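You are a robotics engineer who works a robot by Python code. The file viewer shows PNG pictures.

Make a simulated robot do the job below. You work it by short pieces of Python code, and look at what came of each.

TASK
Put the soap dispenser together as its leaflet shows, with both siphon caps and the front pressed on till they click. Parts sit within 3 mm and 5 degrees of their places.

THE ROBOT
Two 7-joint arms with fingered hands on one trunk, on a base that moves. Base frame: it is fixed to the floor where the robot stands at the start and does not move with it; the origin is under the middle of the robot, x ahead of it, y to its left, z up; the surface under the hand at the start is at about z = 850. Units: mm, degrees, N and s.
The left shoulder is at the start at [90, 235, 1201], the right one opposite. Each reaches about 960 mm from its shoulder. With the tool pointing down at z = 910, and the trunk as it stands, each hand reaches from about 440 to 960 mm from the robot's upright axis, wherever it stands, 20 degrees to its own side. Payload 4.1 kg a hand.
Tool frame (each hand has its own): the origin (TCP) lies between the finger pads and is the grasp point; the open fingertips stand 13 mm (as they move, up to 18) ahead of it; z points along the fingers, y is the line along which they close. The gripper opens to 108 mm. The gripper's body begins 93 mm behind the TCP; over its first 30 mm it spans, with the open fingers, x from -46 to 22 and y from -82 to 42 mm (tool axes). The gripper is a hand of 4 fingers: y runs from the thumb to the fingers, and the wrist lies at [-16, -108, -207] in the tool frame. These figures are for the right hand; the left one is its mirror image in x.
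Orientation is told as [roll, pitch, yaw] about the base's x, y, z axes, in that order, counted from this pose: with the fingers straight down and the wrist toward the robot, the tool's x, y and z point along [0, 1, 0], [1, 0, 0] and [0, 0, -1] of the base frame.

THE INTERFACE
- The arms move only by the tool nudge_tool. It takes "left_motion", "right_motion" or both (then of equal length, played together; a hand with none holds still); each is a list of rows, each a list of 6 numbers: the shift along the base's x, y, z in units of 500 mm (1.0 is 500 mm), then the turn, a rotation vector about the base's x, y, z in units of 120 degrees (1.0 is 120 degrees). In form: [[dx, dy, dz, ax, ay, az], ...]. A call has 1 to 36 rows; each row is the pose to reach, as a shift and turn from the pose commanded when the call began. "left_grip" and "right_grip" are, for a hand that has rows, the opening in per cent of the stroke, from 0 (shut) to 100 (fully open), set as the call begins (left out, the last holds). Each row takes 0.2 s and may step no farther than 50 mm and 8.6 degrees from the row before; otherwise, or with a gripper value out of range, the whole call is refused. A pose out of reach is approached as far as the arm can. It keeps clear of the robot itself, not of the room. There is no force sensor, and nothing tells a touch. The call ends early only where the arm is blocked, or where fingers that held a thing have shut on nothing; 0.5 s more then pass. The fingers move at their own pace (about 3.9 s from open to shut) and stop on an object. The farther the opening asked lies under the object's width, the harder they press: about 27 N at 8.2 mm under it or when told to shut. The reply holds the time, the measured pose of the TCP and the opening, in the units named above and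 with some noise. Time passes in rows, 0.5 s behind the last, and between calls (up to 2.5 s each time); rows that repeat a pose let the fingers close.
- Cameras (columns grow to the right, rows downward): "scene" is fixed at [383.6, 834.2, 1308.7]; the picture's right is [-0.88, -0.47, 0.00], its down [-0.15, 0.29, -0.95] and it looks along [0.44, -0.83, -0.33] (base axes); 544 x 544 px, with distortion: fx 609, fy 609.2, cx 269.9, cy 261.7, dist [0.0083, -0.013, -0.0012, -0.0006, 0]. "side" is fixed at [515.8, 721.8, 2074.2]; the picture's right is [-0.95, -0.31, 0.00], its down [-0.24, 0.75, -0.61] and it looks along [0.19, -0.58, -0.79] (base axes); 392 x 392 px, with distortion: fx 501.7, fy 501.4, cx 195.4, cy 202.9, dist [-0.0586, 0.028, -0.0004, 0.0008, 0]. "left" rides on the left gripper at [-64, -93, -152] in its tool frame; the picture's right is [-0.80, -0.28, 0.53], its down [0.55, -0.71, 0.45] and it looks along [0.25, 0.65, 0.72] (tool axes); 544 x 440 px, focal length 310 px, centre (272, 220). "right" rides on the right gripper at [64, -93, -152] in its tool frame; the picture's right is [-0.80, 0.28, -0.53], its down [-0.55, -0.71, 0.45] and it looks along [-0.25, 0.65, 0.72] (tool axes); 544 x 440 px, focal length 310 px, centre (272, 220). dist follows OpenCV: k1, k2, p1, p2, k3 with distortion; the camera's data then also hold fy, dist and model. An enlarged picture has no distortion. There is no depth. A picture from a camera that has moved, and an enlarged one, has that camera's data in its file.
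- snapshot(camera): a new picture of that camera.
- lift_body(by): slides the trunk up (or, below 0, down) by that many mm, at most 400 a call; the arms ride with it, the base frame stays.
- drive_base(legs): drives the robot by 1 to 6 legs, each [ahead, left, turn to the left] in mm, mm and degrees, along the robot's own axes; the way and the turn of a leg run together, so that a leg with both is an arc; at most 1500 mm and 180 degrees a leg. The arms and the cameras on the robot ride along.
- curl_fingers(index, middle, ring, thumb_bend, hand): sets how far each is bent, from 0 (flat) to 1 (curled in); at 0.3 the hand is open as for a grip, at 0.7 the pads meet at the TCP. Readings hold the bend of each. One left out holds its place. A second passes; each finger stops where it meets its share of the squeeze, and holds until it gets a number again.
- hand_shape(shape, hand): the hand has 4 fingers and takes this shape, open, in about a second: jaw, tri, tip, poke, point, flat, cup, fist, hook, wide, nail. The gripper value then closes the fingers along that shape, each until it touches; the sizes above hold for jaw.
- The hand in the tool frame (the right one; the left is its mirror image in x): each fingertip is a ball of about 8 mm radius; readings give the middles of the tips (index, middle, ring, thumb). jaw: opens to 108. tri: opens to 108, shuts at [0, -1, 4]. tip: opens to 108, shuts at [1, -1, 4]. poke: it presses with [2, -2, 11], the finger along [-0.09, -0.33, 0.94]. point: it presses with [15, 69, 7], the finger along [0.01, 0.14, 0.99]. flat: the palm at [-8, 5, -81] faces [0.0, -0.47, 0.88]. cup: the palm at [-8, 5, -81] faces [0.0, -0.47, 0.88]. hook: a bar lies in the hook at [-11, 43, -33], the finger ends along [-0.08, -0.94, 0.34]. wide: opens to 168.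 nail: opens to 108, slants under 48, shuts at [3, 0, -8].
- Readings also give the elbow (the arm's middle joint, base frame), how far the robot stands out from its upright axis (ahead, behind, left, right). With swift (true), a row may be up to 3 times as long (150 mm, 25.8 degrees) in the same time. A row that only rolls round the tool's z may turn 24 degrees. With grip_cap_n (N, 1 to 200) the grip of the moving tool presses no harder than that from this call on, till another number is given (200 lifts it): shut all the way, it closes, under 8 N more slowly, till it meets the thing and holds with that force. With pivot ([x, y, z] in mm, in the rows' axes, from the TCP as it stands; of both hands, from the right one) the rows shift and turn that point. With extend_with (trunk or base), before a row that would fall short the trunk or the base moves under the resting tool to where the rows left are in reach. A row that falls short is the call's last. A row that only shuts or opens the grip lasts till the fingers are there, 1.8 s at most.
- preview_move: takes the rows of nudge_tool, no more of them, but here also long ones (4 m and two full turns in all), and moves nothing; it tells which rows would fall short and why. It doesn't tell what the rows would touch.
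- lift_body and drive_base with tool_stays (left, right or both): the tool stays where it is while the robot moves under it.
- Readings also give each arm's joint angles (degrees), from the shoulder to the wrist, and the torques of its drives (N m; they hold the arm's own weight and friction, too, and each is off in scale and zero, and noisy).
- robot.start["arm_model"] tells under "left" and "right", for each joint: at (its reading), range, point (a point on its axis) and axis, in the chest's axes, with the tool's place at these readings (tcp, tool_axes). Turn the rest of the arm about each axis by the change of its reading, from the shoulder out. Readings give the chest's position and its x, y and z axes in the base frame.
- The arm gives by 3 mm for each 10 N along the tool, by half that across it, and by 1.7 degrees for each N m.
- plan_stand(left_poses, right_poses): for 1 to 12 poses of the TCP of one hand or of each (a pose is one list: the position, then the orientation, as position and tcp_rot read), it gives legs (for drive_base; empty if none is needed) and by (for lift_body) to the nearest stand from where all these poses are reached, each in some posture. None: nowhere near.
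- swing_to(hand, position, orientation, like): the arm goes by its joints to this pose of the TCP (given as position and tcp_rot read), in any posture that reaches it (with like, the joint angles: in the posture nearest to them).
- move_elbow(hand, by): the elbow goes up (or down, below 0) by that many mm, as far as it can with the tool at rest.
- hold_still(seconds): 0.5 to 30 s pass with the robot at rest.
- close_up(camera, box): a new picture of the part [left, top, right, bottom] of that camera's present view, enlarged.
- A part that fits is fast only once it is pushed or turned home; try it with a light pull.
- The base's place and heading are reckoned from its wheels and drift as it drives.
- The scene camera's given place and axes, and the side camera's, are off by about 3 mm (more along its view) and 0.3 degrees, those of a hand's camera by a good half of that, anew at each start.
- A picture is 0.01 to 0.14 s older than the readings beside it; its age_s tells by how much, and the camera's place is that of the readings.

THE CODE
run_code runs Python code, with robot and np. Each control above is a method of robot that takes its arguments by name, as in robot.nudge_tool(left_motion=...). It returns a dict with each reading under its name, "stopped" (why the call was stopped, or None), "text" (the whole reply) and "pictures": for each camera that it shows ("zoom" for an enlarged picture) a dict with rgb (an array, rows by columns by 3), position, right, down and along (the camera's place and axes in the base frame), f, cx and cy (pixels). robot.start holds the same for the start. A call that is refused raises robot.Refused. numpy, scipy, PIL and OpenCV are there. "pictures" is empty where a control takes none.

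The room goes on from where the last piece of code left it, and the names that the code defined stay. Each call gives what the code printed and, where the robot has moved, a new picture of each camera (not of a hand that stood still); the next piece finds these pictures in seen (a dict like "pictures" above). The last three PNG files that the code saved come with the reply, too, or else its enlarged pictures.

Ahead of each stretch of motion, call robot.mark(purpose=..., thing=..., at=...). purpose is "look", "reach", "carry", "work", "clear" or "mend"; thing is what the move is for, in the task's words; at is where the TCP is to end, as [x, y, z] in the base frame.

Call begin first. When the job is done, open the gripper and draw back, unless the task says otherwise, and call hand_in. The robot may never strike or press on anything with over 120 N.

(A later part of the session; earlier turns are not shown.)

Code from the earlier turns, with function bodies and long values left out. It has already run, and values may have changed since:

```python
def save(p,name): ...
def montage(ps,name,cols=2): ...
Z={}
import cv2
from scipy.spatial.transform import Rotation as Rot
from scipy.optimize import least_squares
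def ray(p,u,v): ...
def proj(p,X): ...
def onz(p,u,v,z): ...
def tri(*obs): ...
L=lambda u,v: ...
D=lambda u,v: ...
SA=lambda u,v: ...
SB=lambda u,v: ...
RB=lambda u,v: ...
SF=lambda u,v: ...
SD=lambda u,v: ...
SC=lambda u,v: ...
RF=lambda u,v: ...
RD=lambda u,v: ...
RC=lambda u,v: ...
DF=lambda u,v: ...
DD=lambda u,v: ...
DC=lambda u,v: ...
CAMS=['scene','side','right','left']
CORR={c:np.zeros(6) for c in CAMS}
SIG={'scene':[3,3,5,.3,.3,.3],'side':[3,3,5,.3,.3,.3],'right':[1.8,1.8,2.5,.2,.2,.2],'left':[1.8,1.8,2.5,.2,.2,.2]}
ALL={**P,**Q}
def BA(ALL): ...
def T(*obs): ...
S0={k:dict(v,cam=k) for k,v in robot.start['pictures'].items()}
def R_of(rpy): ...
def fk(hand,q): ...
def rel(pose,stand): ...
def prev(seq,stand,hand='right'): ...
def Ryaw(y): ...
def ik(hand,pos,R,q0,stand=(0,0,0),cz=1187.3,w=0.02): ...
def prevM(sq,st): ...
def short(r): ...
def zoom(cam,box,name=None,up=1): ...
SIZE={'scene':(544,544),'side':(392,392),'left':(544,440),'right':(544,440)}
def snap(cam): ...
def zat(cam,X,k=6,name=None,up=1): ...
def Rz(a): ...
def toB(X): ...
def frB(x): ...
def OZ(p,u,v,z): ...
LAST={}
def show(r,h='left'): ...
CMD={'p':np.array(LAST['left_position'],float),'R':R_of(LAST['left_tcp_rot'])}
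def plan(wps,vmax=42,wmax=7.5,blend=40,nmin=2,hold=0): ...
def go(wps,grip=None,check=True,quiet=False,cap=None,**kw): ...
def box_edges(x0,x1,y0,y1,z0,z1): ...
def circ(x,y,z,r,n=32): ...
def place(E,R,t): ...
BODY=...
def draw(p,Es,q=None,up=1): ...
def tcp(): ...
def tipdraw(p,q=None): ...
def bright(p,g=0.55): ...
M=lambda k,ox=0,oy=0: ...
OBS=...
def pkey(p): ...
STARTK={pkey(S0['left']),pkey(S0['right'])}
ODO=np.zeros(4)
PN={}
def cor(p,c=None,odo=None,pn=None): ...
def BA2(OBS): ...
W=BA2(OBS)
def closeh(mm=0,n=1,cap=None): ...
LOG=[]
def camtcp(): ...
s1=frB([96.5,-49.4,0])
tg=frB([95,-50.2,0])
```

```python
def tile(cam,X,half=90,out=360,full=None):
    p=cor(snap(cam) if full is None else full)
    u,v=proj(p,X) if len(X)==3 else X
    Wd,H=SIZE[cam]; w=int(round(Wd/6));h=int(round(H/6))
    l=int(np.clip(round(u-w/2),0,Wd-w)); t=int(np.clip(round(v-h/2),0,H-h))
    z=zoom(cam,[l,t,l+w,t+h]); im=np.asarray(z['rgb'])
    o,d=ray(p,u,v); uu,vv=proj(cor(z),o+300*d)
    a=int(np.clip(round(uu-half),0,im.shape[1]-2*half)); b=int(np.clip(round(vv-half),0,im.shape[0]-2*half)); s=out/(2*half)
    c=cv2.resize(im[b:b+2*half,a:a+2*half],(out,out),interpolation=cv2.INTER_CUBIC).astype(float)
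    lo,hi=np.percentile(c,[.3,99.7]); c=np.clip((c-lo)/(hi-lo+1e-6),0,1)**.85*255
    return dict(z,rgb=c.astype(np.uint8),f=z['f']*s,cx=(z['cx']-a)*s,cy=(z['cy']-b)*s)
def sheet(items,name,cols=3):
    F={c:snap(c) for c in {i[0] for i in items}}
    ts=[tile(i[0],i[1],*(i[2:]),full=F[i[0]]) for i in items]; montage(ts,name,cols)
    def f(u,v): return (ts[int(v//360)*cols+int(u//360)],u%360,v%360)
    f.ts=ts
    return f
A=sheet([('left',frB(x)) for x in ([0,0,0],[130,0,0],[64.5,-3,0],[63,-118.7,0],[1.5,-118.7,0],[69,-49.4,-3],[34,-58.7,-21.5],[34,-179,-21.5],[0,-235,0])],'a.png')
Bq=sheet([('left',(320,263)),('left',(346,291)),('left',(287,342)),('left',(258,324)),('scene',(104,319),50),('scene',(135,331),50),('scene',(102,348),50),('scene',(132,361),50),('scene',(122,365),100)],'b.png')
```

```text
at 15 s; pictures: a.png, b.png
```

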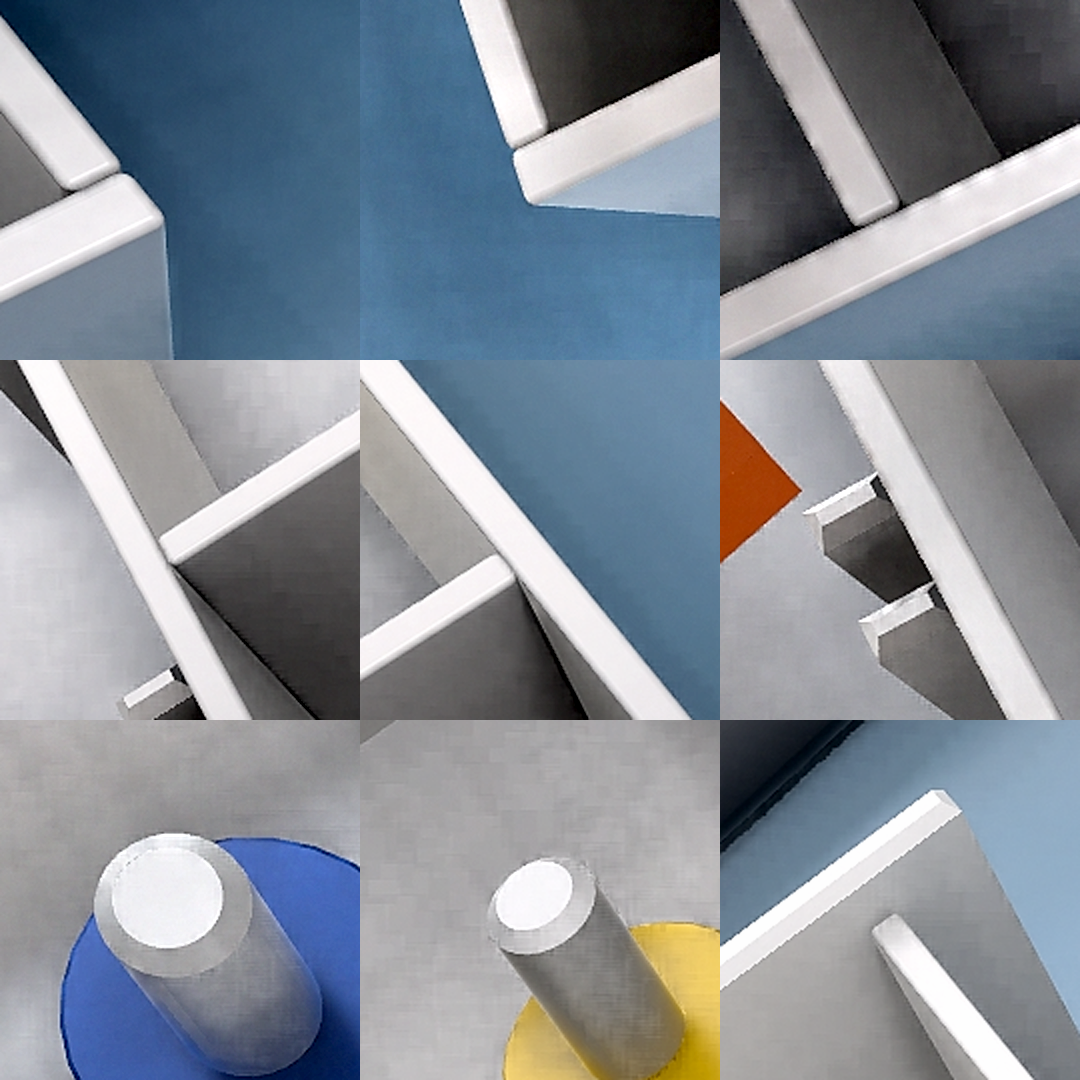

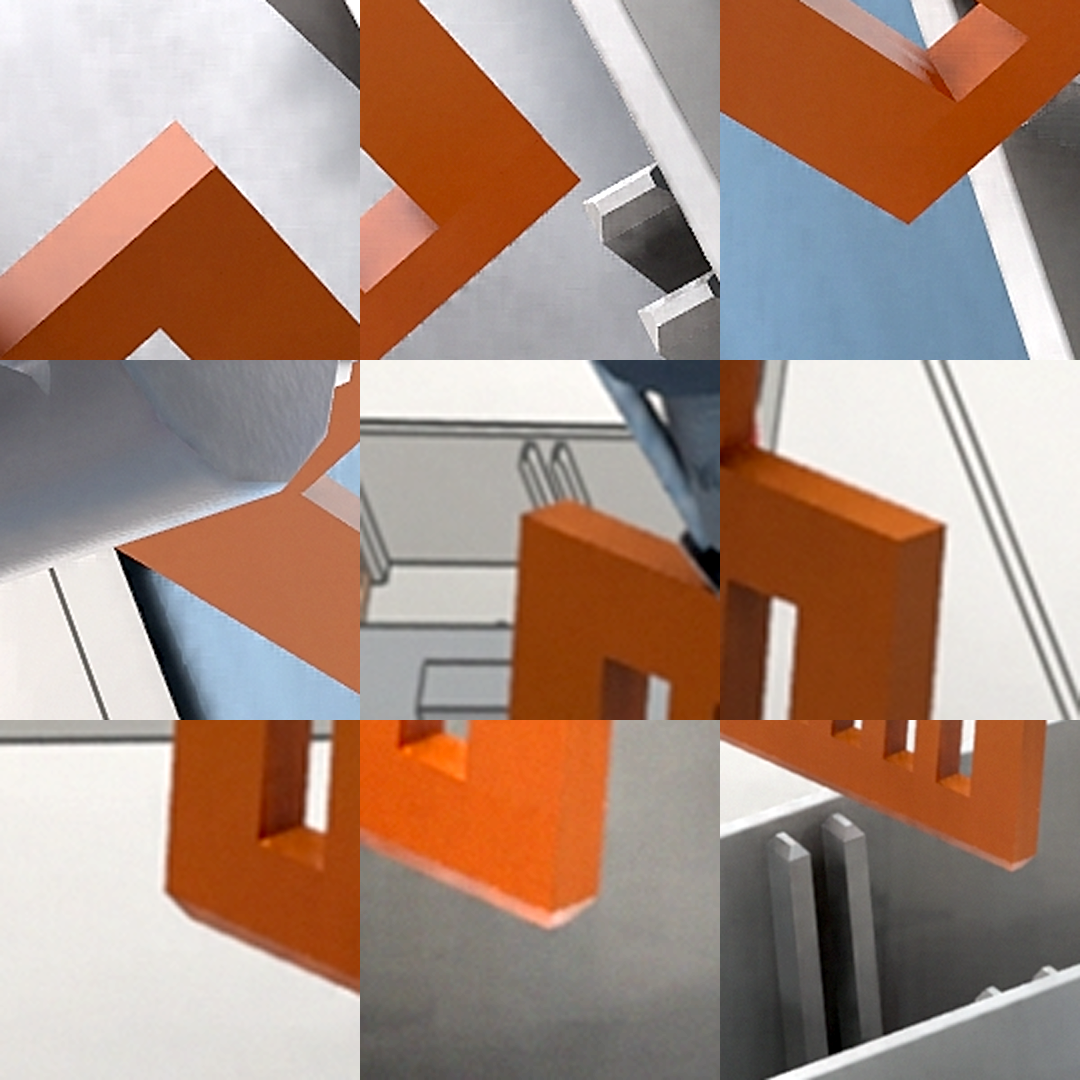

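```python
OBS['rear near top'].append(A(163,217)); OBS['rear far top'].append(A(531,203))
OBS['T junction']=[L(460,441),A(166,551),SB(615,281),D(587,538)]
OBS['post blue'].append(A(167,897)); OBS['post yellow'].append(A(535,894)); OBS['near wall front outer'].append(A(895,913)); OBS['flange near top in'].append(A(961,809))
OBS['mid rear']=[A(879,214),M('l_slot1')(42.5,420),SA(150,247)]
OBS['cross near']=[A(507,565),L(487,632),SB(724,352)]
OBS['near rib1 a']=[A(861,622),M('l_slot1')(236,338)]; OBS['near rib1 b']=[A(804,514),M('l_slot1')(273,326)]
OBS['flange near ridge']=[A(940,789),SB(1046,226),L(1008,531)]
OBS['o tn']=[Bq(217,166),Bq(899,542)];OBS['o tn2']=[Bq(176,121),Bq(946,524)];OBS['o bn']=[Bq(580,179),Bq(553,913)];OBS['o bf']=[Bq(909,224),Bq(165,890)]
import io,contextlib
with contextlib.redirect_stdout(io.StringIO()) as f: W=BA2(OBS)
print('\n'.join(f.getvalue().split('\n')[:11]))
B0=W['rear near top'].copy(); d=W['near wall front outer']-B0; print(np.degrees(np.arctan2(d[1],d[0]))+90); d2=W['rear far top']-B0; print(np.degrees(np.arctan2(d2[1],d2[0])))
BA_=np.degrees(np.arctan2(d[1],d[0]))+90; print(B0)
for k in W:
    b=toB(W[k])
    if -20<b[0]<150 and -250<b[1]<10: print(k,b,T(*OBS[k])[1])
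```

```text
scene [ 1.13  0.42  0.7   0.15  0.14 -0.09] [1.44 1.87 1.25 0.11 0.1  0.09]
side [ 0.11  1.8  -2.69  0.14 -0.11  0.1 ] [2.44 2.48 2.1  0.11 0.1  0.1 ]
right [ 1.91  0.19 -2.89  0.03  0.15  0.18] [1.49 1.16 1.49 0.12 0.15 0.1 ]
left [ 1.71  1.37  0.14 -0.42  0.08 -0.16] [1.13 0.96 1.23 0.08 0.1  0.09]
odo [-0.67  1.57 -0.    0.47] [0.92 1.16 0.29 0.08]
('left', np.float64(532.1), np.float64(211.2), np.float64(1334.0)) [ 0.05  0.28  0.05 -0.03  0.    0.02]
('left', np.float64(576.9), np.float64(18.1), np.float64(1112.4)) [ 0.03  0.2  -0.03  0.02  0.01  0.01]
('left', np.float64(742.7), np.float64(5.3), np.float64(1333.6)) [ 0.02 -0.34 -0.02  0.02  0.   -0.01]
('left', np.float64(877.3), np.float64(380.0), np.float64(1131.2)) [-0.02 -0.08 -0.   -0.02 -0.01 -0.02]
('right', np.float64(461.5), np.float64(-159.8), np.float64(1299.7)) [ 0.28 -0.15  0.02  0.01  0.02  0.01]
('right', np.float64(557.6), np.float64(-325.3), np.float64(1299.7)) [-0.19  0.16 -0.08 -0.01 -0.02 -0.  ]
-19.645184717740108
-19.5945389231376
[835.05 350.92 900.39]
rear far top [130.23   0.12   0.06] [0.0, 0.3, 0.2, 0.4, 0.1]
rear near top [0. 0. 0.] [0.2, 0.1, 0.5, 0.3]
rear near bot [  0.89   0.2  -51.71] [0.2, 0.2, 0.2]
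near wall front outer [   0.   -236.19    0.06] [0.1, 0.1, 0.1]
flange far top in [ 139.41 -237.09    4.56] [0.6, 0.5, 0.2]
flange near top in [  -9.31 -236.64    4.84] [0.4, 0.2, 0.3]
T junction [  63.4  -120.49   -0.46] [0.1, 0.2, 0.7, 0.8]
post blue [ 33.28 -59.91 -19.75] [0.3, 0.5, 0.2, 0.4]
post yellow [  33.05 -180.2   -19.57] [0.2, 0.1, 0.1, 0.1, 0.1]
slot1 far a [124.98 -46.07  -2.64] [0.1, 0.2, 0.1]
slot1 far b [124.75 -54.22  -2.6 ] [0.3, 0.4, 0.0]
slot3 far a [ 124.32 -161.51   -2.38] [0.5, 0.1, 0.2, 0.4]
slot3 far b [ 124.31 -169.69   -2.42] [0.5, 0.3, 0.3, 0.2]
flange ridge [ 138.06 -238.47    7.54] [0.1, 0.2, 0.2]
near rib3 a [  72.19 -161.49   -2.43] [0.2, 0.2]
near rib3 b [  72.26 -169.7    -2.77] [0.3, 0.3]
mid rear [65.07 -2.83  0.61] [0.1, 0.2, 0.3]
cross near [   3.03 -119.68    0.6 ] [0.2, 0.2, 0.3]
near rib1 a [ 72.21 -46.58  -1.36] [0.4, 0.4]
near rib1 b [ 72.34 -54.65  -1.53] [0.4, 0.4]
flange near ridge [  -8.78 -238.32    6.72] [0.2, 0.2, 0.3]
o tn [ 66.97 -54.79  59.78] [0.0, 0.0]
o tn2 [ 67.99 -58.62  59.42] [0.0, 0.0]
o bn [ 68.57 -48.71  16.14] [0.1, 0.1]
o bf [126.18 -33.45  20.5 ] [0.1, 0.1]
at 15 s; pictures: none, as the robot has not moved
```

```python
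LM={k:toB(W[k]) for k in ['rear far top','rear near top','near wall front outer','flange near top in','flange far top in','T junction','post blue','post yellow','flange ridge','near rib3 a','near rib3 b','mid rear','cross near','near rib1 a','near rib1 b','flange near ridge','rear near bot']}
def fitcam(obs):
    key=pkey(obs[0][1][0])
    def res(x):
        r=[]
        for n,(p,u,v) in obs: r+=list((proj(cor(p,pn=x),frB(LM[n]))-[u,v])/3)
        return np.r_[r,x/[1,1,1,.1,.1,.1]]
    s=least_squares(res,np.zeros(6),loss='soft_l1'); PN[key]=s.x; print('cam fix',s.x,'res px',(s.fun[:-6]*3).round(0))
def fitpart(obs,R0,t0,sig=None):
    """pose of a part in the body frame from (model point, pick) pairs"""
    def pose(x): return Rot.from_rotvec(np.radians(x[3:])).as_matrix()@R0,t0+x[:3]
    def res(x):
        R,t=pose(x); r=[]
        for m,(p,u,v) in obs: r+=list((proj(cor(p),frB(R@np.array(m,float)+t))-[u,v])/3)
        return np.r_[r,x/(np.array([50]*6) if sig is None else np.array(sig))]
    s=least_squares(res,np.zeros(6)); R,t=pose(s.x)
    print('part t',t,'rotvec',np.degrees(Rot.from_matrix(R).as_rotvec()),'res px',(s.fun[:-6]*3).round(0),'sd',np.sqrt(np.diag(np.linalg.inv(s.jac.T@s.jac))))
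    return R,t
def target(R,t,Rd,td):
    """TCP command that takes the part from (R,t) to (Rd,td), both in the body frame"""
    G=Rz(BA_); dR=G@Rd@R.T@G.T
    return dR@(CMD['p']-frB(t))+frB(td),dR@CMD['R']
TN,TN2,BN,BF,TF=[-29.9,2,0],[-29.9,-2,0],[-29.9,2,-44.1],[29.9,2,-44.1],[29.9,2,0]
R,t=fitpart([(TN,Bq(217,166)),(TN,Bq(899,542)),(TN2,Bq(176,121)),(TN2,Bq(946,524)),(BN,Bq(580,179)),(BN,Bq(553,913)),(BF,Bq(909,224)),(BF,Bq(165,890)),(TF,Bq(522,517))],np.eye(3),np.array([96,-50,60.]))
I3=np.eye(3)
tg=target(R,t,I3,np.array([96.9,-50.3,50.])); print(tg[0],Rot.from_matrix(tg[1]@R_of([0,0,0]).T).as_euler('xyz',degrees=True))
r=go([tg],wmax=6); camtcp()
def divsheet(c,lms,name='a.png'):
    c=np.array(c,float)
    return sheet([('left',frB(c+TN)),('left',frB(c+BN)),('left',frB(c+BF)),('scene',frB(c+TN),50),('scene',frB(c+BN),50),('scene',frB(c+BF),50)]+[('left',frB(LM[n])) for n in lms],name)
A=divsheet([96.9,-50.3,50],['rear far top','cross near','mid rear'])
```

```text
part t [ 96.32 -49.05  61.7 ] rotvec [ 7.55 -3.12 15.07] res px [-0. -0. -0. -1.  0.  1. -0.  1. -1. -2. -1. -0.  0.  2.  2.  1.  1. -1.] sd [0.12 0.12 0.12 0.21 0.14 0.17]
[908.39 272.18 966.46] [  -2.13   -7.87 -124.45]
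6 rows; cmd [908.39 272.18 966.46]
t 16.5 stopped None
  position [906.8, 271.8, 966.4]
  tcp_rot [-2.2, -7.6, -124.5]
  opening 0.0
  bend [0.7, 0.71, 1.0, 0.68]
  fingertips [[-9.7, 5.9, 3.9], [7.8, 4.4, 3.8], [27.4, -4.2, -70.9], [-1.6, -7.7, 1.7]]
  joint angles [58.9, 65.2, -39.1, 51.6, 118.9, -112.7, -98.3]
  joint torques [20.62, 13.41, 4.84, 2.36, 0.38, -0.36, -0.1]
  elbow [653.8, 370.3, 1162.7]
  chest [175.3, -28.0, 1187.2] robot [168.8, -27.0, -18.5]
read-cmd [-1.59 -0.38 -0.06] cam-cmd [-1.36 -1.72  1.39]
at 17 s; pictures: scene, left, side, a.png
```

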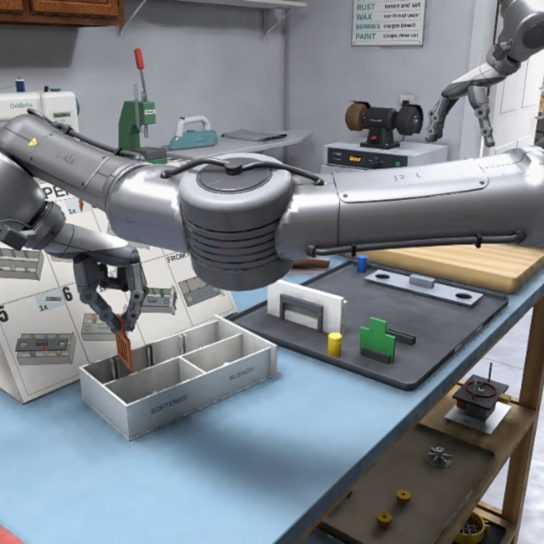

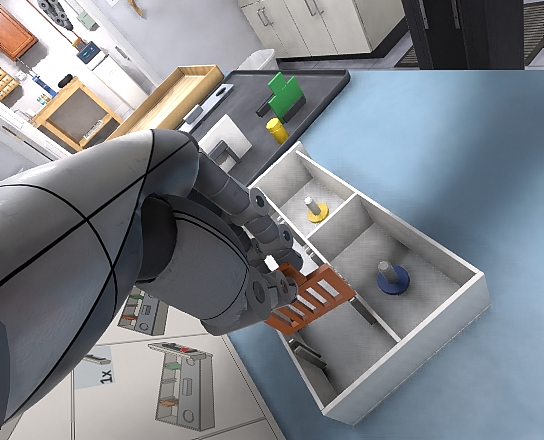

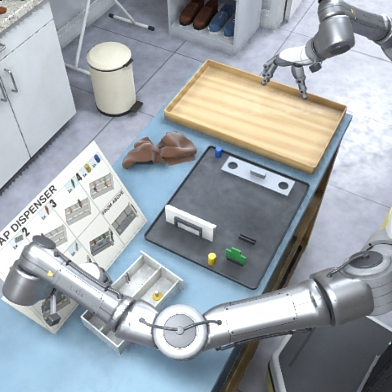

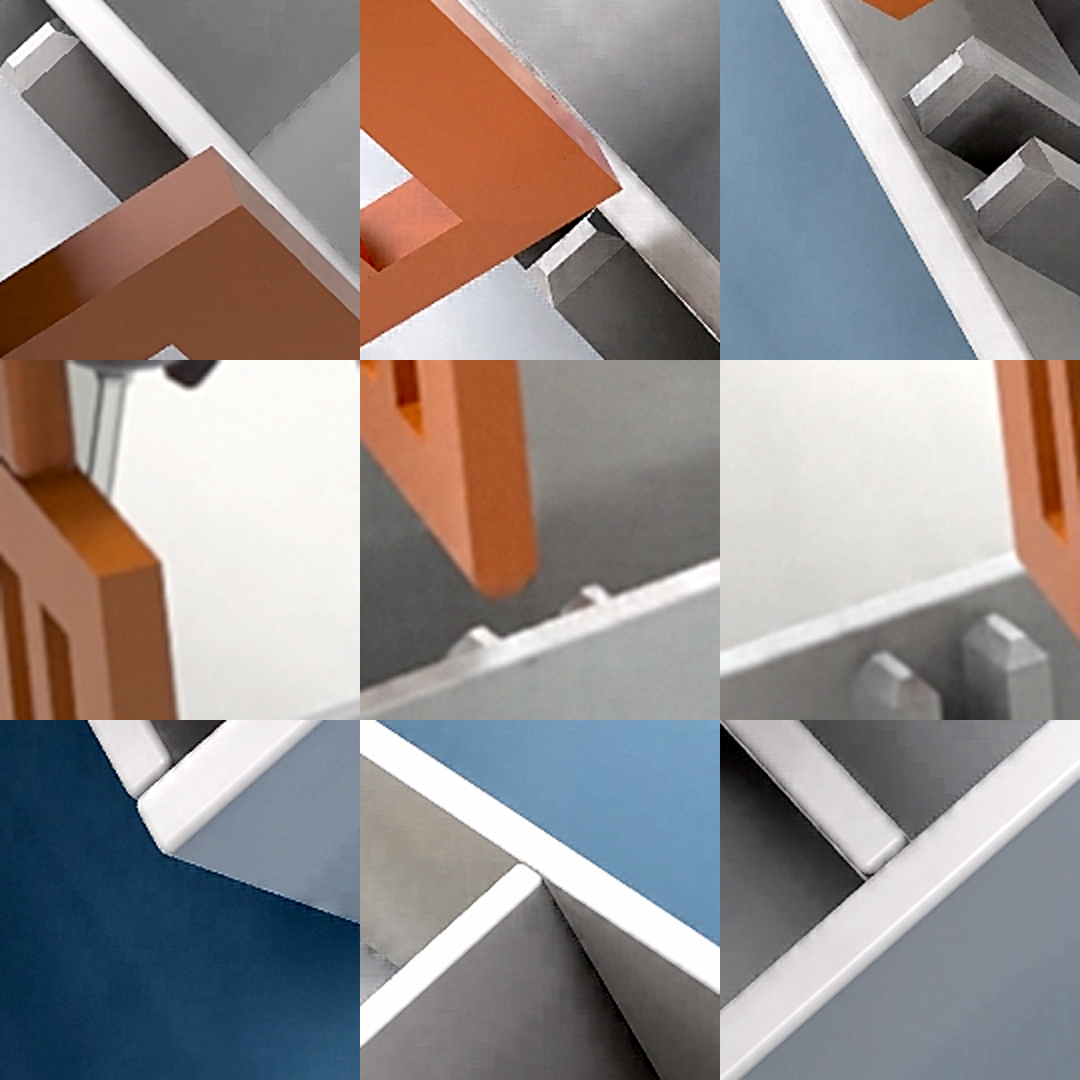

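```python
fitcam([('rear far top',A(166,852)),('cross near',A(533,870)),('mid rear',A(888,858)),('near rib1 a',A(533,269))])
R,t=fitpart([(TN,A(244,204)),(TN2,A(213,146)),(BN,A(623,187)),(BF,A(900,21)),(TN,A(101,576)),(TN2,A(161,560)),(BN,A(474,586)),(BF,A(1016,555))],I3,np.array([96,-50,50.]))
tg=target(R,t,I3,np.array([96.9,-50.3,48.])); print(tg[0],Rot.from_matrix(tg[1]@R_of([0,0,0]).T).as_euler('xyz',degrees=True))
montage([bright(zat('scene',tcp()[0],8),.6),bright(zat('left',tcp()[0],4),.6)],'a.png')
```

```text
cam fix [ 0.44  1.66 -0.32 -0.12 -0.01 -0.04] res px [ 2.  2.  1.  2.  0. -1. -4. -1.]
part t [ 95.12 -50.6   48.93] rotvec [ -0.25   1.96 -12.37] res px [ 1. -1.  2. -0. -1.  0.  1.  5. -2. -1.  2.  1. -1. -2.  5. -0.] sd [0.1  0.15 0.12 0.21 0.13 0.19]
[909.38 272.07 965.53] [  -0.21   -7.32 -112.33]
at 17 s; pictures: a.png
```

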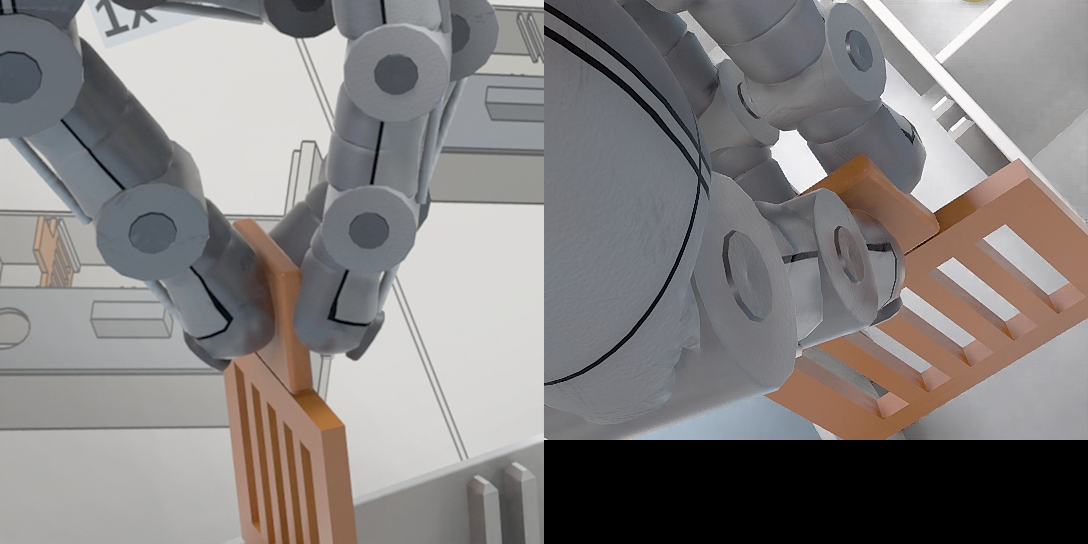

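```python
tg=target(R,t,I3,np.array([96.9,-50.3,48.5]))
r=go([tg],wmax=5); camtcp()
A=divsheet([96.9,-50.3,48.5],['rear far top','cross near','mid rear'])
```

```text
5 rows; cmd [909.38 272.07 966.03]
t 18.0 stopped None
  position [907.2, 270.4, 966.8]
  tcp_rot [-0.4, -7.4, -112.5]
  opening 0.4
  bend [0.71, 0.71, 1.0, 0.68]
  fingertips [[-12.8, 4.7, 3.1], [11.2, 6.2, 4.7], [27.4, -4.2, -70.9], [-0.5, -8.8, 1.6]]
  joint angles [52.6, 70.6, -35.9, 61.0, 122.7, -101.1, -88.2]
  joint torques [17.71, 15.13, 5.89, 1.65, 0.59, -0.29, -0.17]
  elbow [626.6, 407.6, 1161.9]
  chest [175.2, -27.7, 1187.3] robot [168.8, -27.0, -18.5]
read-cmd [-2.18 -1.67  0.77] cam-cmd [-1.84 -1.53  0.32]
at 18 s; pictures: scene, left, side, a.png
```

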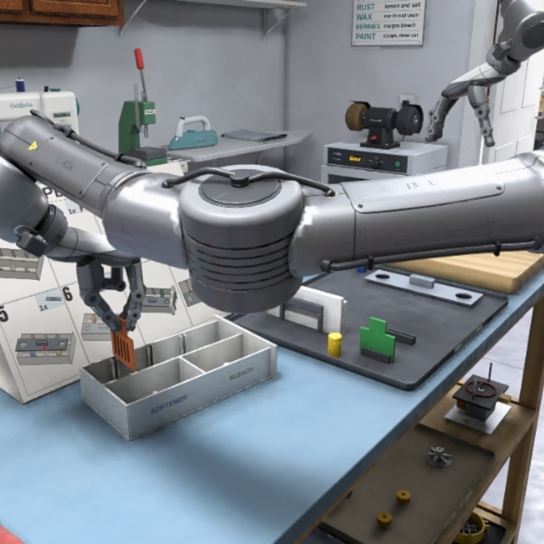

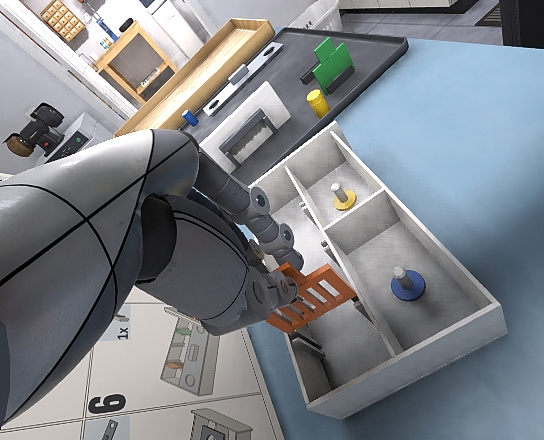

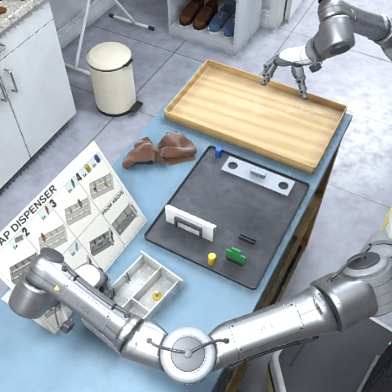

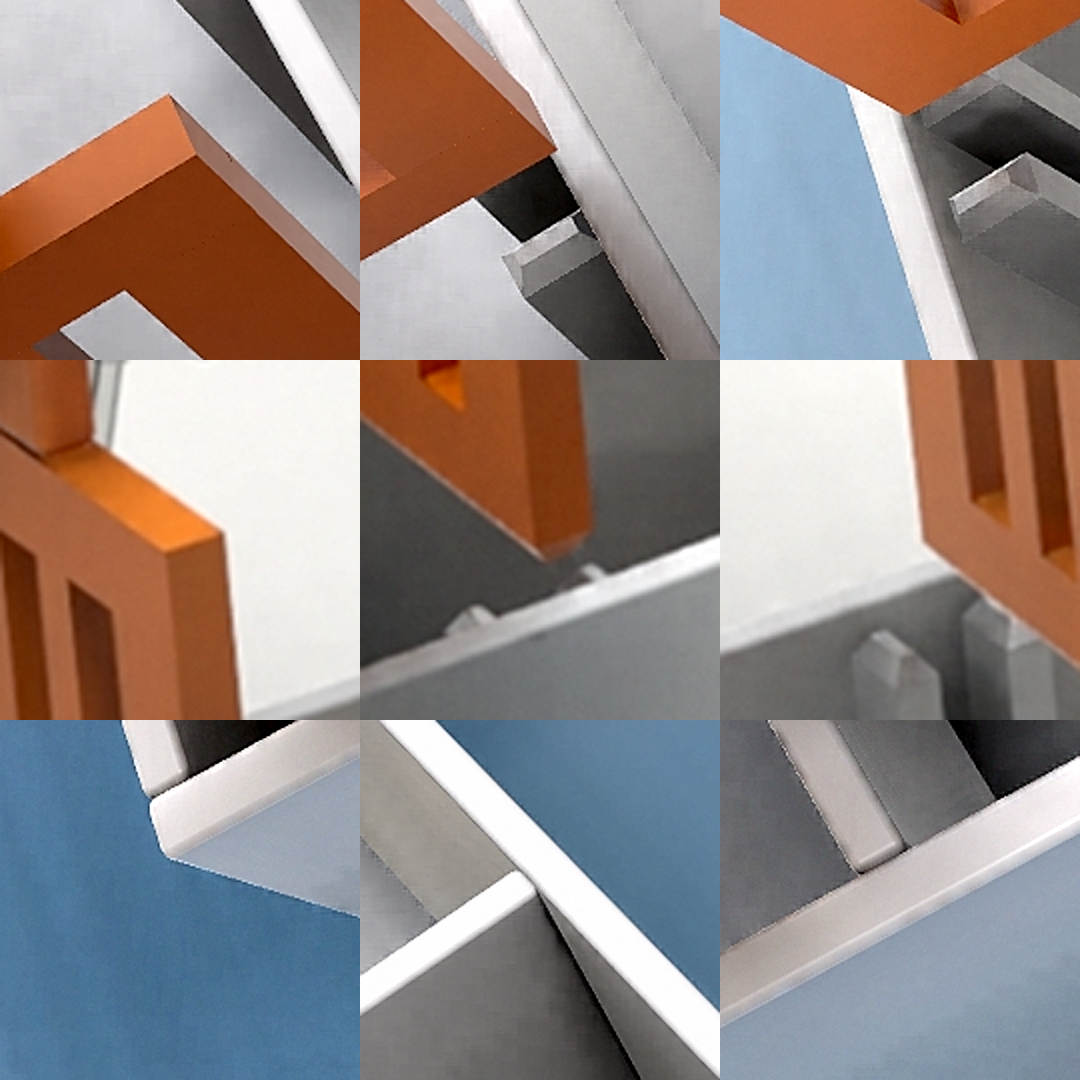

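```python
fitcam([('rear far top',A(168,855)),('cross near',A(528,880)),('mid rear',A(883,860)),('near rib1 a',A(502,257))])
R,t=fitpart([(TN,A(196,153)),(TN2,A(169,94)),(BN,A(557,149)),(BF,A(906,116)),(TN,A(164,552)),(TN2,A(222,533)),(BN,A(533,547)),(BF,A(923,541))],I3,np.array([96,-50,50.]))
for e in ([-29.9,0,-46],[29.9,0,-46]): print(R@e+t)
tt,RR=tcp()
for f in LAST['left_fingertips']: print(R.T@(toB(RR@np.array(f)+tt)-t))
montage([bright(zat('scene',tcp()[0],8),.6),bright(zat('left',tcp()[0],4),.6)],'a.png')
```

```text
cam fix [ 0.34  1.25 -1.19 -0.06  0.01 -0.03] res px [ 1.  3. -0.  0. -2. -0.  2. -2.]
part t [ 95.47 -49.72  48.87] rotvec [-0.59  0.33 -2.21] res px [ 2.  2.  1.  2.  1.  1. -0.  4.  1. -2.  2. -2.  1.  0.  3. -1.] sd [0.11 0.16 0.13 0.22 0.13 0.19]
[ 65.32 -49.04   3.04]
[125.07 -51.34   2.71]
[-13.34  -6.93  15.02]
[10.64 -8.9  13.57]
[27.19 10.18 87.38]
[-0.87  6.5  14.89]
at 18 s; pictures: a.png
```

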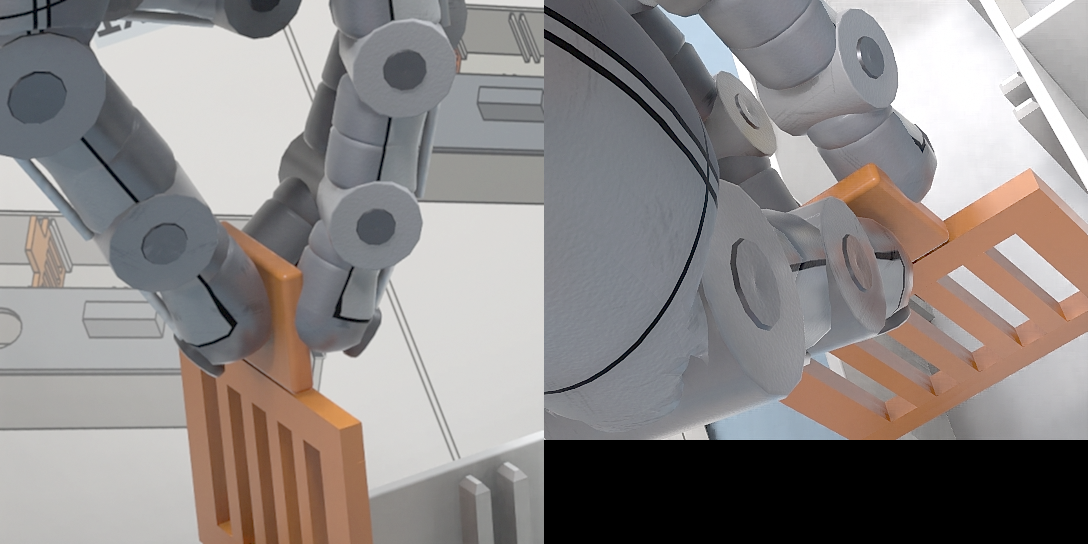

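```python
t1=target(R,t,I3,np.array([97.2,-50.3,47.5])); t2=target(R,t,I3,np.array([97.2,-50.3,38]))
r=go([t1,t2],vmax=4,wmax=1.5,blend=1); camtcp()
A=sheet([('left',frB(np.array([96.9,-50.3,38])+TN)),('left',frB([69,-50.3,0]),130),('left',frB([125,-50.3,0]),130),('scene',frB(np.array([96.9,-50.3,38])+TN),50),('scene',frB([69,-50.3,0]),50),('scene',frB([125,-50.3,0]),50)],'a.png')
```

```text
6 rows; cmd [910.66 270.85 955.17]
t 19.8 stopped stopped in row 6 (left hand): the held thing left the tool; the commanded pose is now the measured one
  position [909.2, 270.5, 955.9]
  tcp_rot [-0.1, -6.7, -110.1]
  opening 0.0
  bend [0.67, 0.76, 1.0, 0.73]
  fingertips [[-4.1, 9.4, 5.7], [11.0, -8.9, -3.6], [27.4, -4.2, -70.9], [-3.1, 1.1, -1.7]]
  joint angles [50.7, 71.1, -35.6, 63.1, 122.3, -97.6, -86.7]
  joint torques [17.83, 16.65, 6.16, 1.99, 0.44, -0.14, -0.12]
  elbow [622.8, 415.9, 1159.8]
  chest [175.1, -27.8, 1187.3] robot [168.8, -27.0, -18.5]
Traceback (most recent call last):
  File "code27", line 3, in <module>
    r=go([t1,t2],vmax=4,wmax=1.5,blend=1); camtcp()
  File "code15", line 35, in go
    assert not r['stopped'],r['text']
           ^^^^^^^^^^^^^^^^
AssertionError: t: 19.8
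left_position: [909.2, 270.5, 955.9]
left_tcp_rot: [-0.1, -6.7, -110.1]
left_opening: 0.0
left_shape: tri
left_bend: [0.67, 0.76, 1.0, 0.73]
left_fingertips: [[-4.1, 9.4, 5.7], [11.0, -8.9, -3.6], [27.4, -4.2, -70.9], [-3.1, 1.1, -1.7]]
left_joint angles: [50.7, 71.1, -35.6, 63.1, 122.3, -97.6, -86.7]
left_joint torques: [17.83, 16.65, 6.16, 1.99, 0.44, -0.14, -0.12]
left_elbow: [622.8, 415.9, 1159.8]
right_position: [627.5, -414.2, 1146.5]
right_tcp_rot: [0.0, 0.1, -18.4]
right_opening: 108.2
right_shape: jaw
right_bend: [0.3, 0.3, 0.3, 0.3]
right_fingertips: [[8.7, 61.1, 4.1], [-10.3, 61.7, 4.2], [-28.1, 61.8, 0.1], [-7.0, -61.3, 1.5]]
right_joint angles: [69.4, 67.7, -31.1, 115.1, -108.1, 99.6, -125.6]
right_joint torques: [18.04, 8.67, 9.04, -2.02, 0.0, -0.5, 0.02]
right_elbow: [327.0, -634.5, 1223.0]
left joints allow a turn about the tool's z of: [90.0, -240.0]
trunk travel left (down, up): [-694.0, 246.0]
robot x, y, heading: [168.8, -27.0, -18.5]
stands out: [667.0, 289.0, 700.0, 606.0]
chest position: [175.1, -27.8, 1187.3]
chest axes: [[0.9487, -0.3162, -0.0041], [0.3162, 0.9487, -0.0008], [0.0041, -0.0005, 1.0]]
stopped in row 6 (left hand): the held thing left the tool; the commanded pose is now the measured one
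at 20 s; pictures: scene, left, side
```

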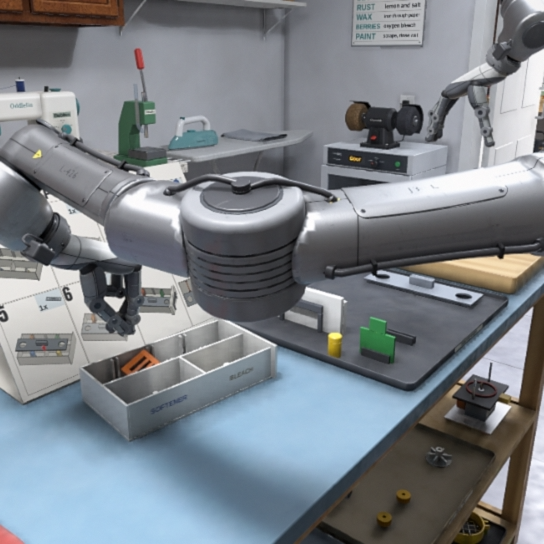

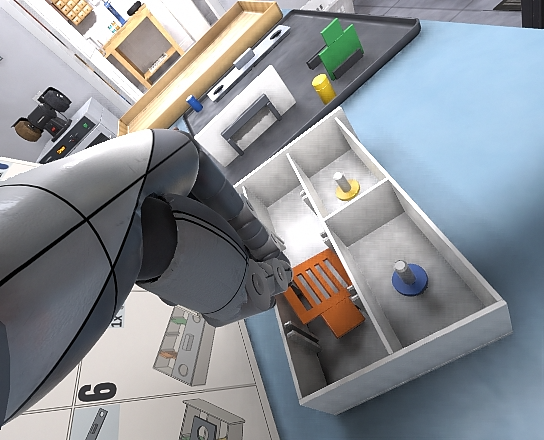

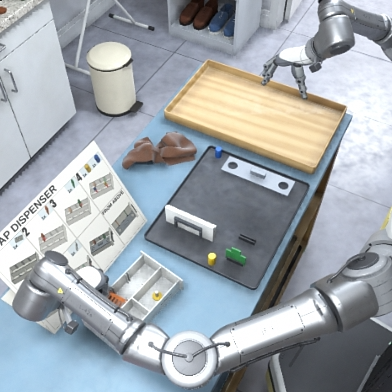

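```python
def resync(): CMD['p'],CMD['R']=tcp()
resync()
Z['l6']=zoom('left',[260,235,396,345]); Z['s6']=zoom('scene',[95,315,185,405]); Z['d6']=zoom('side',[90,270,150,330]); Z['s6b']=zoom('scene',[70,270,290,490])
Es=[[],place(BODY,Rz(BA_),B0)]
montage([bright(Z['l6'],.8),bright(Z['s6'],.8),Z['d6'],draw(Z['s6b'],Es)],'a.png')
```

```text
at 20 s; pictures: a.png
```

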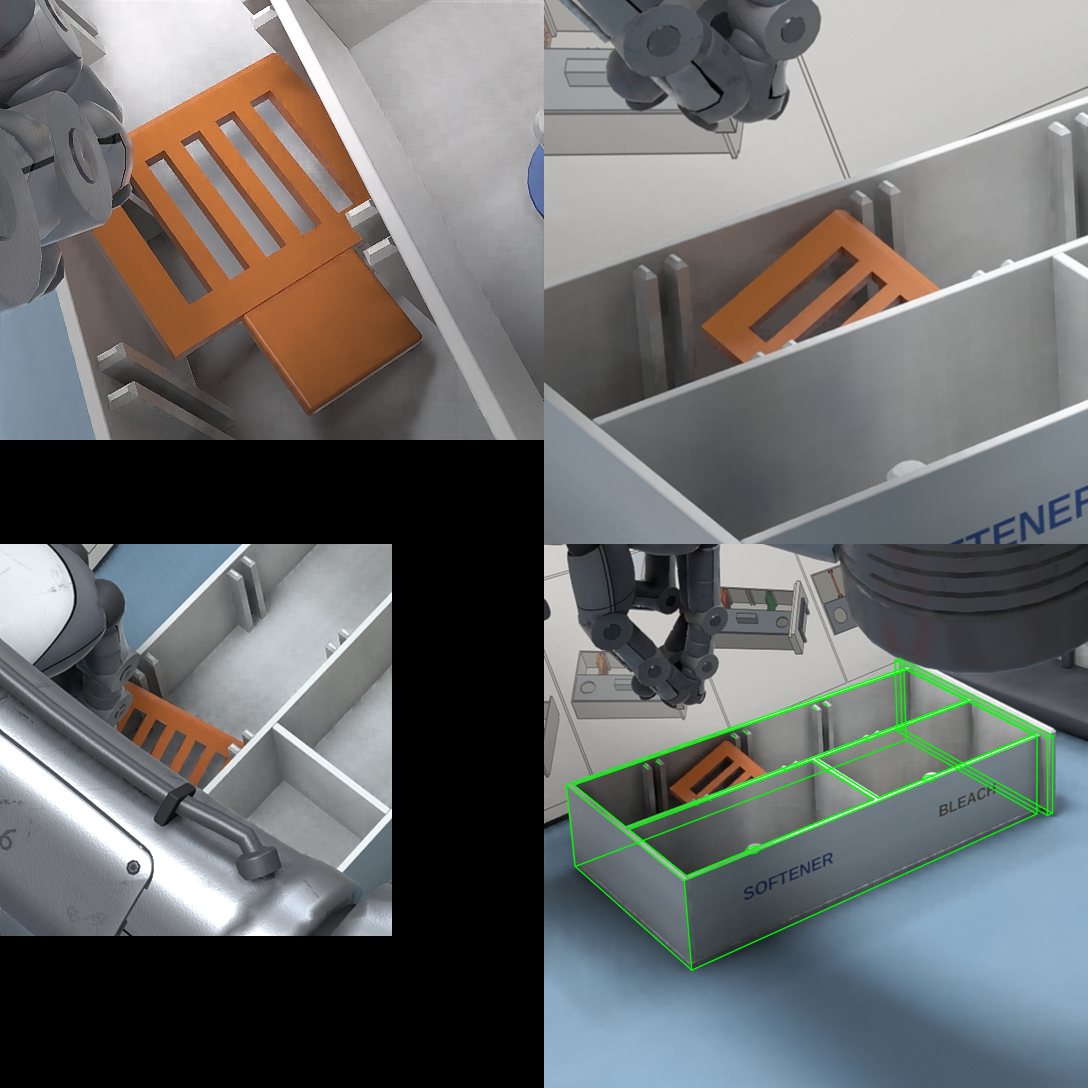

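```python
A=sheet([('left',frB(LM[n])) for n in ['rear far top','cross near','mid rear']]+[('left',(304,325)),('left',(329,249)),('left',(350,295)),('scene',(121,369),50),('scene',(143.5,350),50),('left',frB(LM['rear near top']))],'a.png')
def iks(hand,pos,R,stand,n=14,seed=0,cz=1187.3,show_=True):
    rs=np.random.RandomState(seed); out=[]
    for i in range(n):
        q0=np.array([50,60,-40,110,80,-70,0.])+rs.randn(7)*[25,20,30,20,50,20,70]
        if i%3==2: q0[4]-=180; q0[5]*=-1; q0[6]=(q0[6]+360)%360-180
        q,e,m,el=ik(hand,pos,R,q0,stand,cz,w=0.002)
        if e<1 and not any(np.abs(q-o[0]).max()<25 for o in out): out.append((q,m,el))
    out.sort(key=lambda o:-o[1])
    if show_:
        for q,m,el in out[:4]: print('  ',hand,q.round(0),round(m),el.round(0))
    return out
ST=(185,140,0)
for pos in ([720,140,1050],[700,140,1120]):
    print(pos); iks('left',np.array(pos)+[0,20,0],R_of([-90,0,0]),ST); iks('right',np.array(pos)-[0,20,0],R_of([90,0,0]),ST)
print(R_of([-90,0,0]))
```

```text
[720, 140, 1050]
   left [  23.   45.  -30.  116. -109.   17. -107.] 28 [427. 627. 945.]
   left [  62.   65.  -88.  117.  -75.  -29. -121.] 27 [ 523.  666. 1151.]
   left [ 20.  42. -41. 131.  15. -22. 121.] 13 [409. 612. 920.]
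   left [ 78.  66. -97. 137. 136.  42.  35.] 7 [ 549.  646. 1226.]
   right [  23.   45.  -30.  116. -109.   17. -107.] 28 [ 427. -347.  945.]
   right [  61.   65.  -88.  117.  -75.  -29. -121.] 27 [ 523. -386. 1151.]
   right [ 20.  42. -41. 131.  15. -22. 121.] 13 [ 409. -332.  920.]
   right [ 78.  66. -97. 137. 136.  42.  35.] 7 [ 549. -366. 1226.]
[700, 140, 1120]
   left [  22.   34.  -12.  125. -115.   40. -101.] 19 [431. 575. 904.]
   left [  76.   71.  -98.  126.  -64.  -33. -125.] 18 [ 523.  670. 1226.]
   left [ 27.  48. -42. 138.  10. -29. 135.] 6 [443. 636. 966.]
   left [  93.   70. -102.  143.  145.   44.   36.] 1 [ 536.  644. 1300.]
   right [  22.   34.  -12.  125. -115.   40. -101.] 19 [ 431. -295.  904.]
   right [  76.   71.  -98.  126.  -64.  -33. -125.] 18 [ 523. -390. 1226.]
   right [ 27.  48. -42. 138.  10. -29. 135.] 6 [ 443. -356.  966.]
   right [  93.   70. -102.  143.  145.   44.   36.] 1 [ 536. -364. 1300.]
[[ 0.  1.  0.]
 [ 0.  0. -1.]
 [-1.  0. -0.]]
at 20 s; pictures: a.png
```

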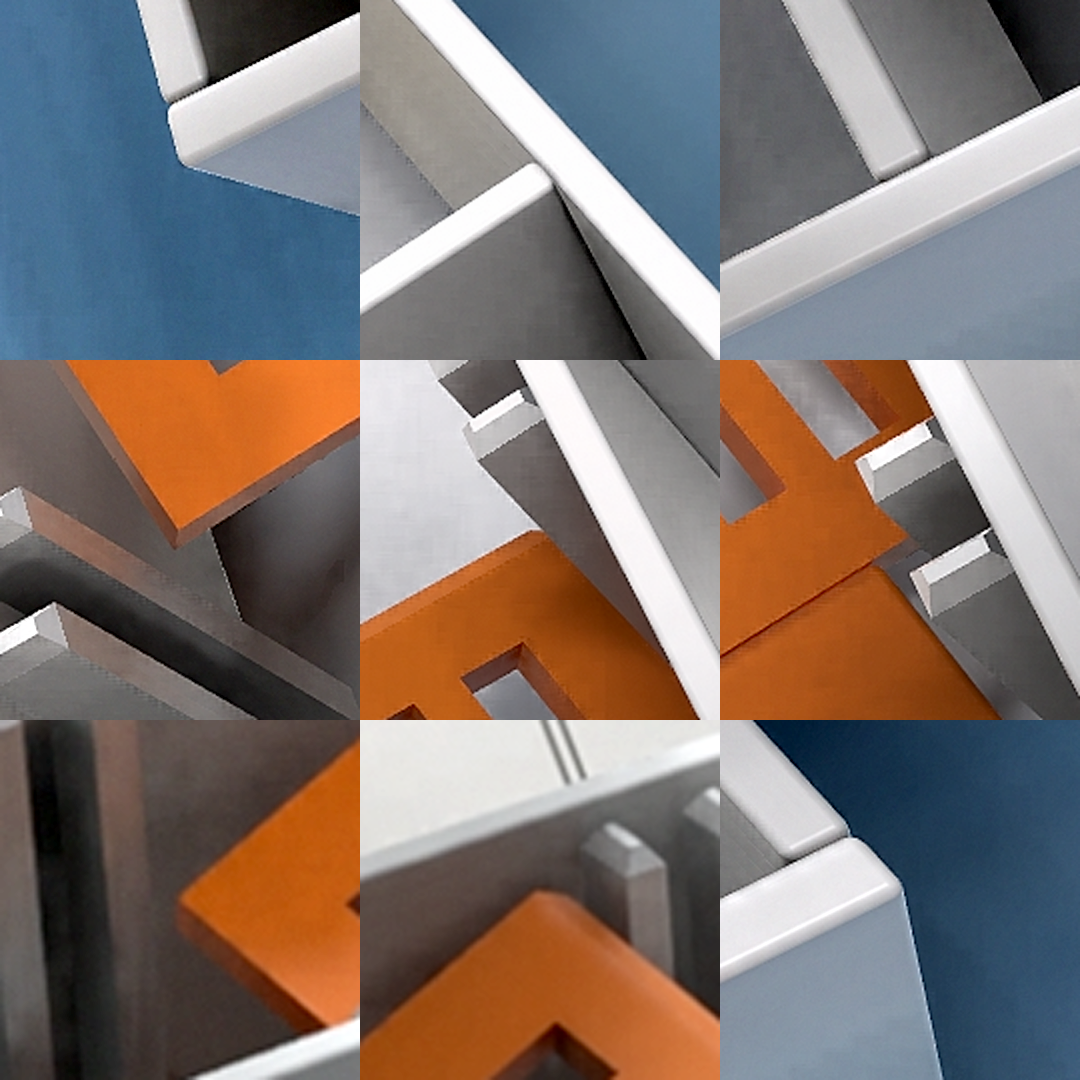

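```python
fitcam([('rear far top',A(184,163)),('cross near',A(543,173)),('mid rear',A(904,167)),('near rib1 a',A(910,570)),('rear near top',A(902,885))])
th=np.radians(35); R0=np.array([[-1,0,0],[0,np.sin(th),np.cos(th)],[0,np.cos(th),-np.sin(th)]]).T
Rf,tf=fitpart([(TN,A(179,529)),(TN,A(180,901)),(TF,A(906,538)),(BN,A(536,892)),(BF,A(547,539))],R0,np.array([97,-64,-36.]))
for e in ([-29.9,0,-46],[29.9,0,-46],[0,-2,22],[0,2,0]): print(Rf@e+tf)
print('incline',np.degrees(np.arcsin(-Rf[2,2])))
def onplane(pk,R,t,y=2):
    p,u,v=pk; o,d=ray(cor(p),u,v); o=R.T@(toB(o)-t); d=R.T@Rz(BA_).T@d; return o+d*(y-o[1])/d[1]
for u,v in [(249,101),(270,90),(215,122),(236,110),(181,142),(202,130),(145,163),(187,305),(212,291),(227,283),(250,269),(264,260),(287,247),(302,238),(323,225),(338,215)]: print(onplane((Z['l6'],u,v),Rf,tf))
```

```text
cam fix [-0.27  0.57 -0.29 -0.01 -0.01 -0.02] res px [ 1.  2.  1. -2. -1. -1.  1.  0. -1.  1.]
part t [ 96.67 -53.09 -15.67] rotvec [ -32.39 -142.21  -87.7 ] res px [-54.  32.  -1.  28.  61.  47.  31.   5. -50. -72.] sd [0.2  0.3  0.44 0.34 0.38 0.31]
[ 121.58 -100.73   -4.67]
[ 66.95 -87.1   15.49]
[ 97.02 -34.37 -27.39]
[ 97.48 -52.29 -14.02]
incline 27.267084064692842
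[ 20.17   2.   -34.72]
[ 25.46   2.   -34.3 ]
[ 10.91   2.   -34.91]
[ 16.58   2.   -34.64]
[  1.3    2.   -35.28]
[  7.26   2.   -35.  ]
[ -9.4    2.   -35.72]
[-15.63   2.    -7.87]
[-8.25  2.   -7.98]
[-4.    2.   -7.98]
[ 2.53  2.   -8.26]
[ 6.46  2.   -8.5 ]
[12.55  2.   -8.6 ]
[16.47  2.   -8.75]
[21.88  2.   -9.01]
[25.71  2.   -9.3 ]
at 20 s; pictures: none, as the robot has not moved
```

```python
X,e=T(A(179,529),A(180,901)); print(toB(X),e)
def ona(pk,a,ax=0):
    p,u,v=pk; o,d=ray(cor(p),u,v); o=toB(o); d=Rz(BA_).T@d; return o+d*(a-o[ax])/d[ax]
print(ona(A(536,892),126.8),ona(A(180,901),126.8),ona(A(179,529),126.8))
for z in (-10,-20,-30,-40): print(ona(A(547,539),z,2),ona(A(906,538),z,2),ona(A(675,662),z,2))
l6=M('l6')
Rf,tf=fitpart([(TN,A(179,529)),(TN,A(180,901)),(BN,A(536,892)),([-14,2,0],l6(243,317)),([14,2,0],A(878,563)),([-13.6,2,21.6],l6(308,411)),([13.6,2,21.6],l6(421,335))],R0,np.array([97,-64,-36.]))
for e in ([-29.9,0,-46],[29.9,0,-46],[0,-2,22],[0,2,0]): print(Rf@e+tf)
DIV=box_edges(-29.9,29.9,-2,2,-44.1,0)+box_edges(-14,14,-2,2,0,22)
def inB(E,R,t): return place(E,Rz(BA_)@R,frB(t))
montage([draw(bright(Z[k],.8),[inB(DIV,Rf,tf)]) for k in ('l6','s6','d6')],'a.png')
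```

```text
[118.01 -55.9  -18.09] [0.0, 0.0]
[126.8  -98.33  -5.17] [126.8  -60.33 -23.3 ] [126.8  -68.11 -40.24]
[ 72.   -98.49 -10.  ] [ 73.31 -53.34 -10.  ] [ 68.03 -84.27 -10.  ]
[  73.87 -106.32  -20.  ] [ 75.24 -58.96 -20.  ] [ 69.7  -91.41 -20.  ]
[  75.74 -114.16  -30.  ] [ 77.18 -64.58 -30.  ] [ 71.38 -98.55 -30.  ]
[  77.6 -122.   -40. ] [ 79.11 -70.2  -40.  ] [  73.05 -105.69  -40.  ]
part t [ 88.83 -55.85 -15.89] rotvec [  -9.58 -144.7   -93.74] res px [  0.  11.  -6.  11.  13. -11.  -6.   2.   1. -16.  -7.  14.   1.  17.] sd [0.24 0.43 0.75 0.43 0.97 0.63]
[120.46 -98.56  -2.26]
[ 61.52 -97.16   7.72]
[ 87.48 -36.57 -26.59]
[ 89.16 -55.04 -14.09]
at 20 s; pictures: a.png
```

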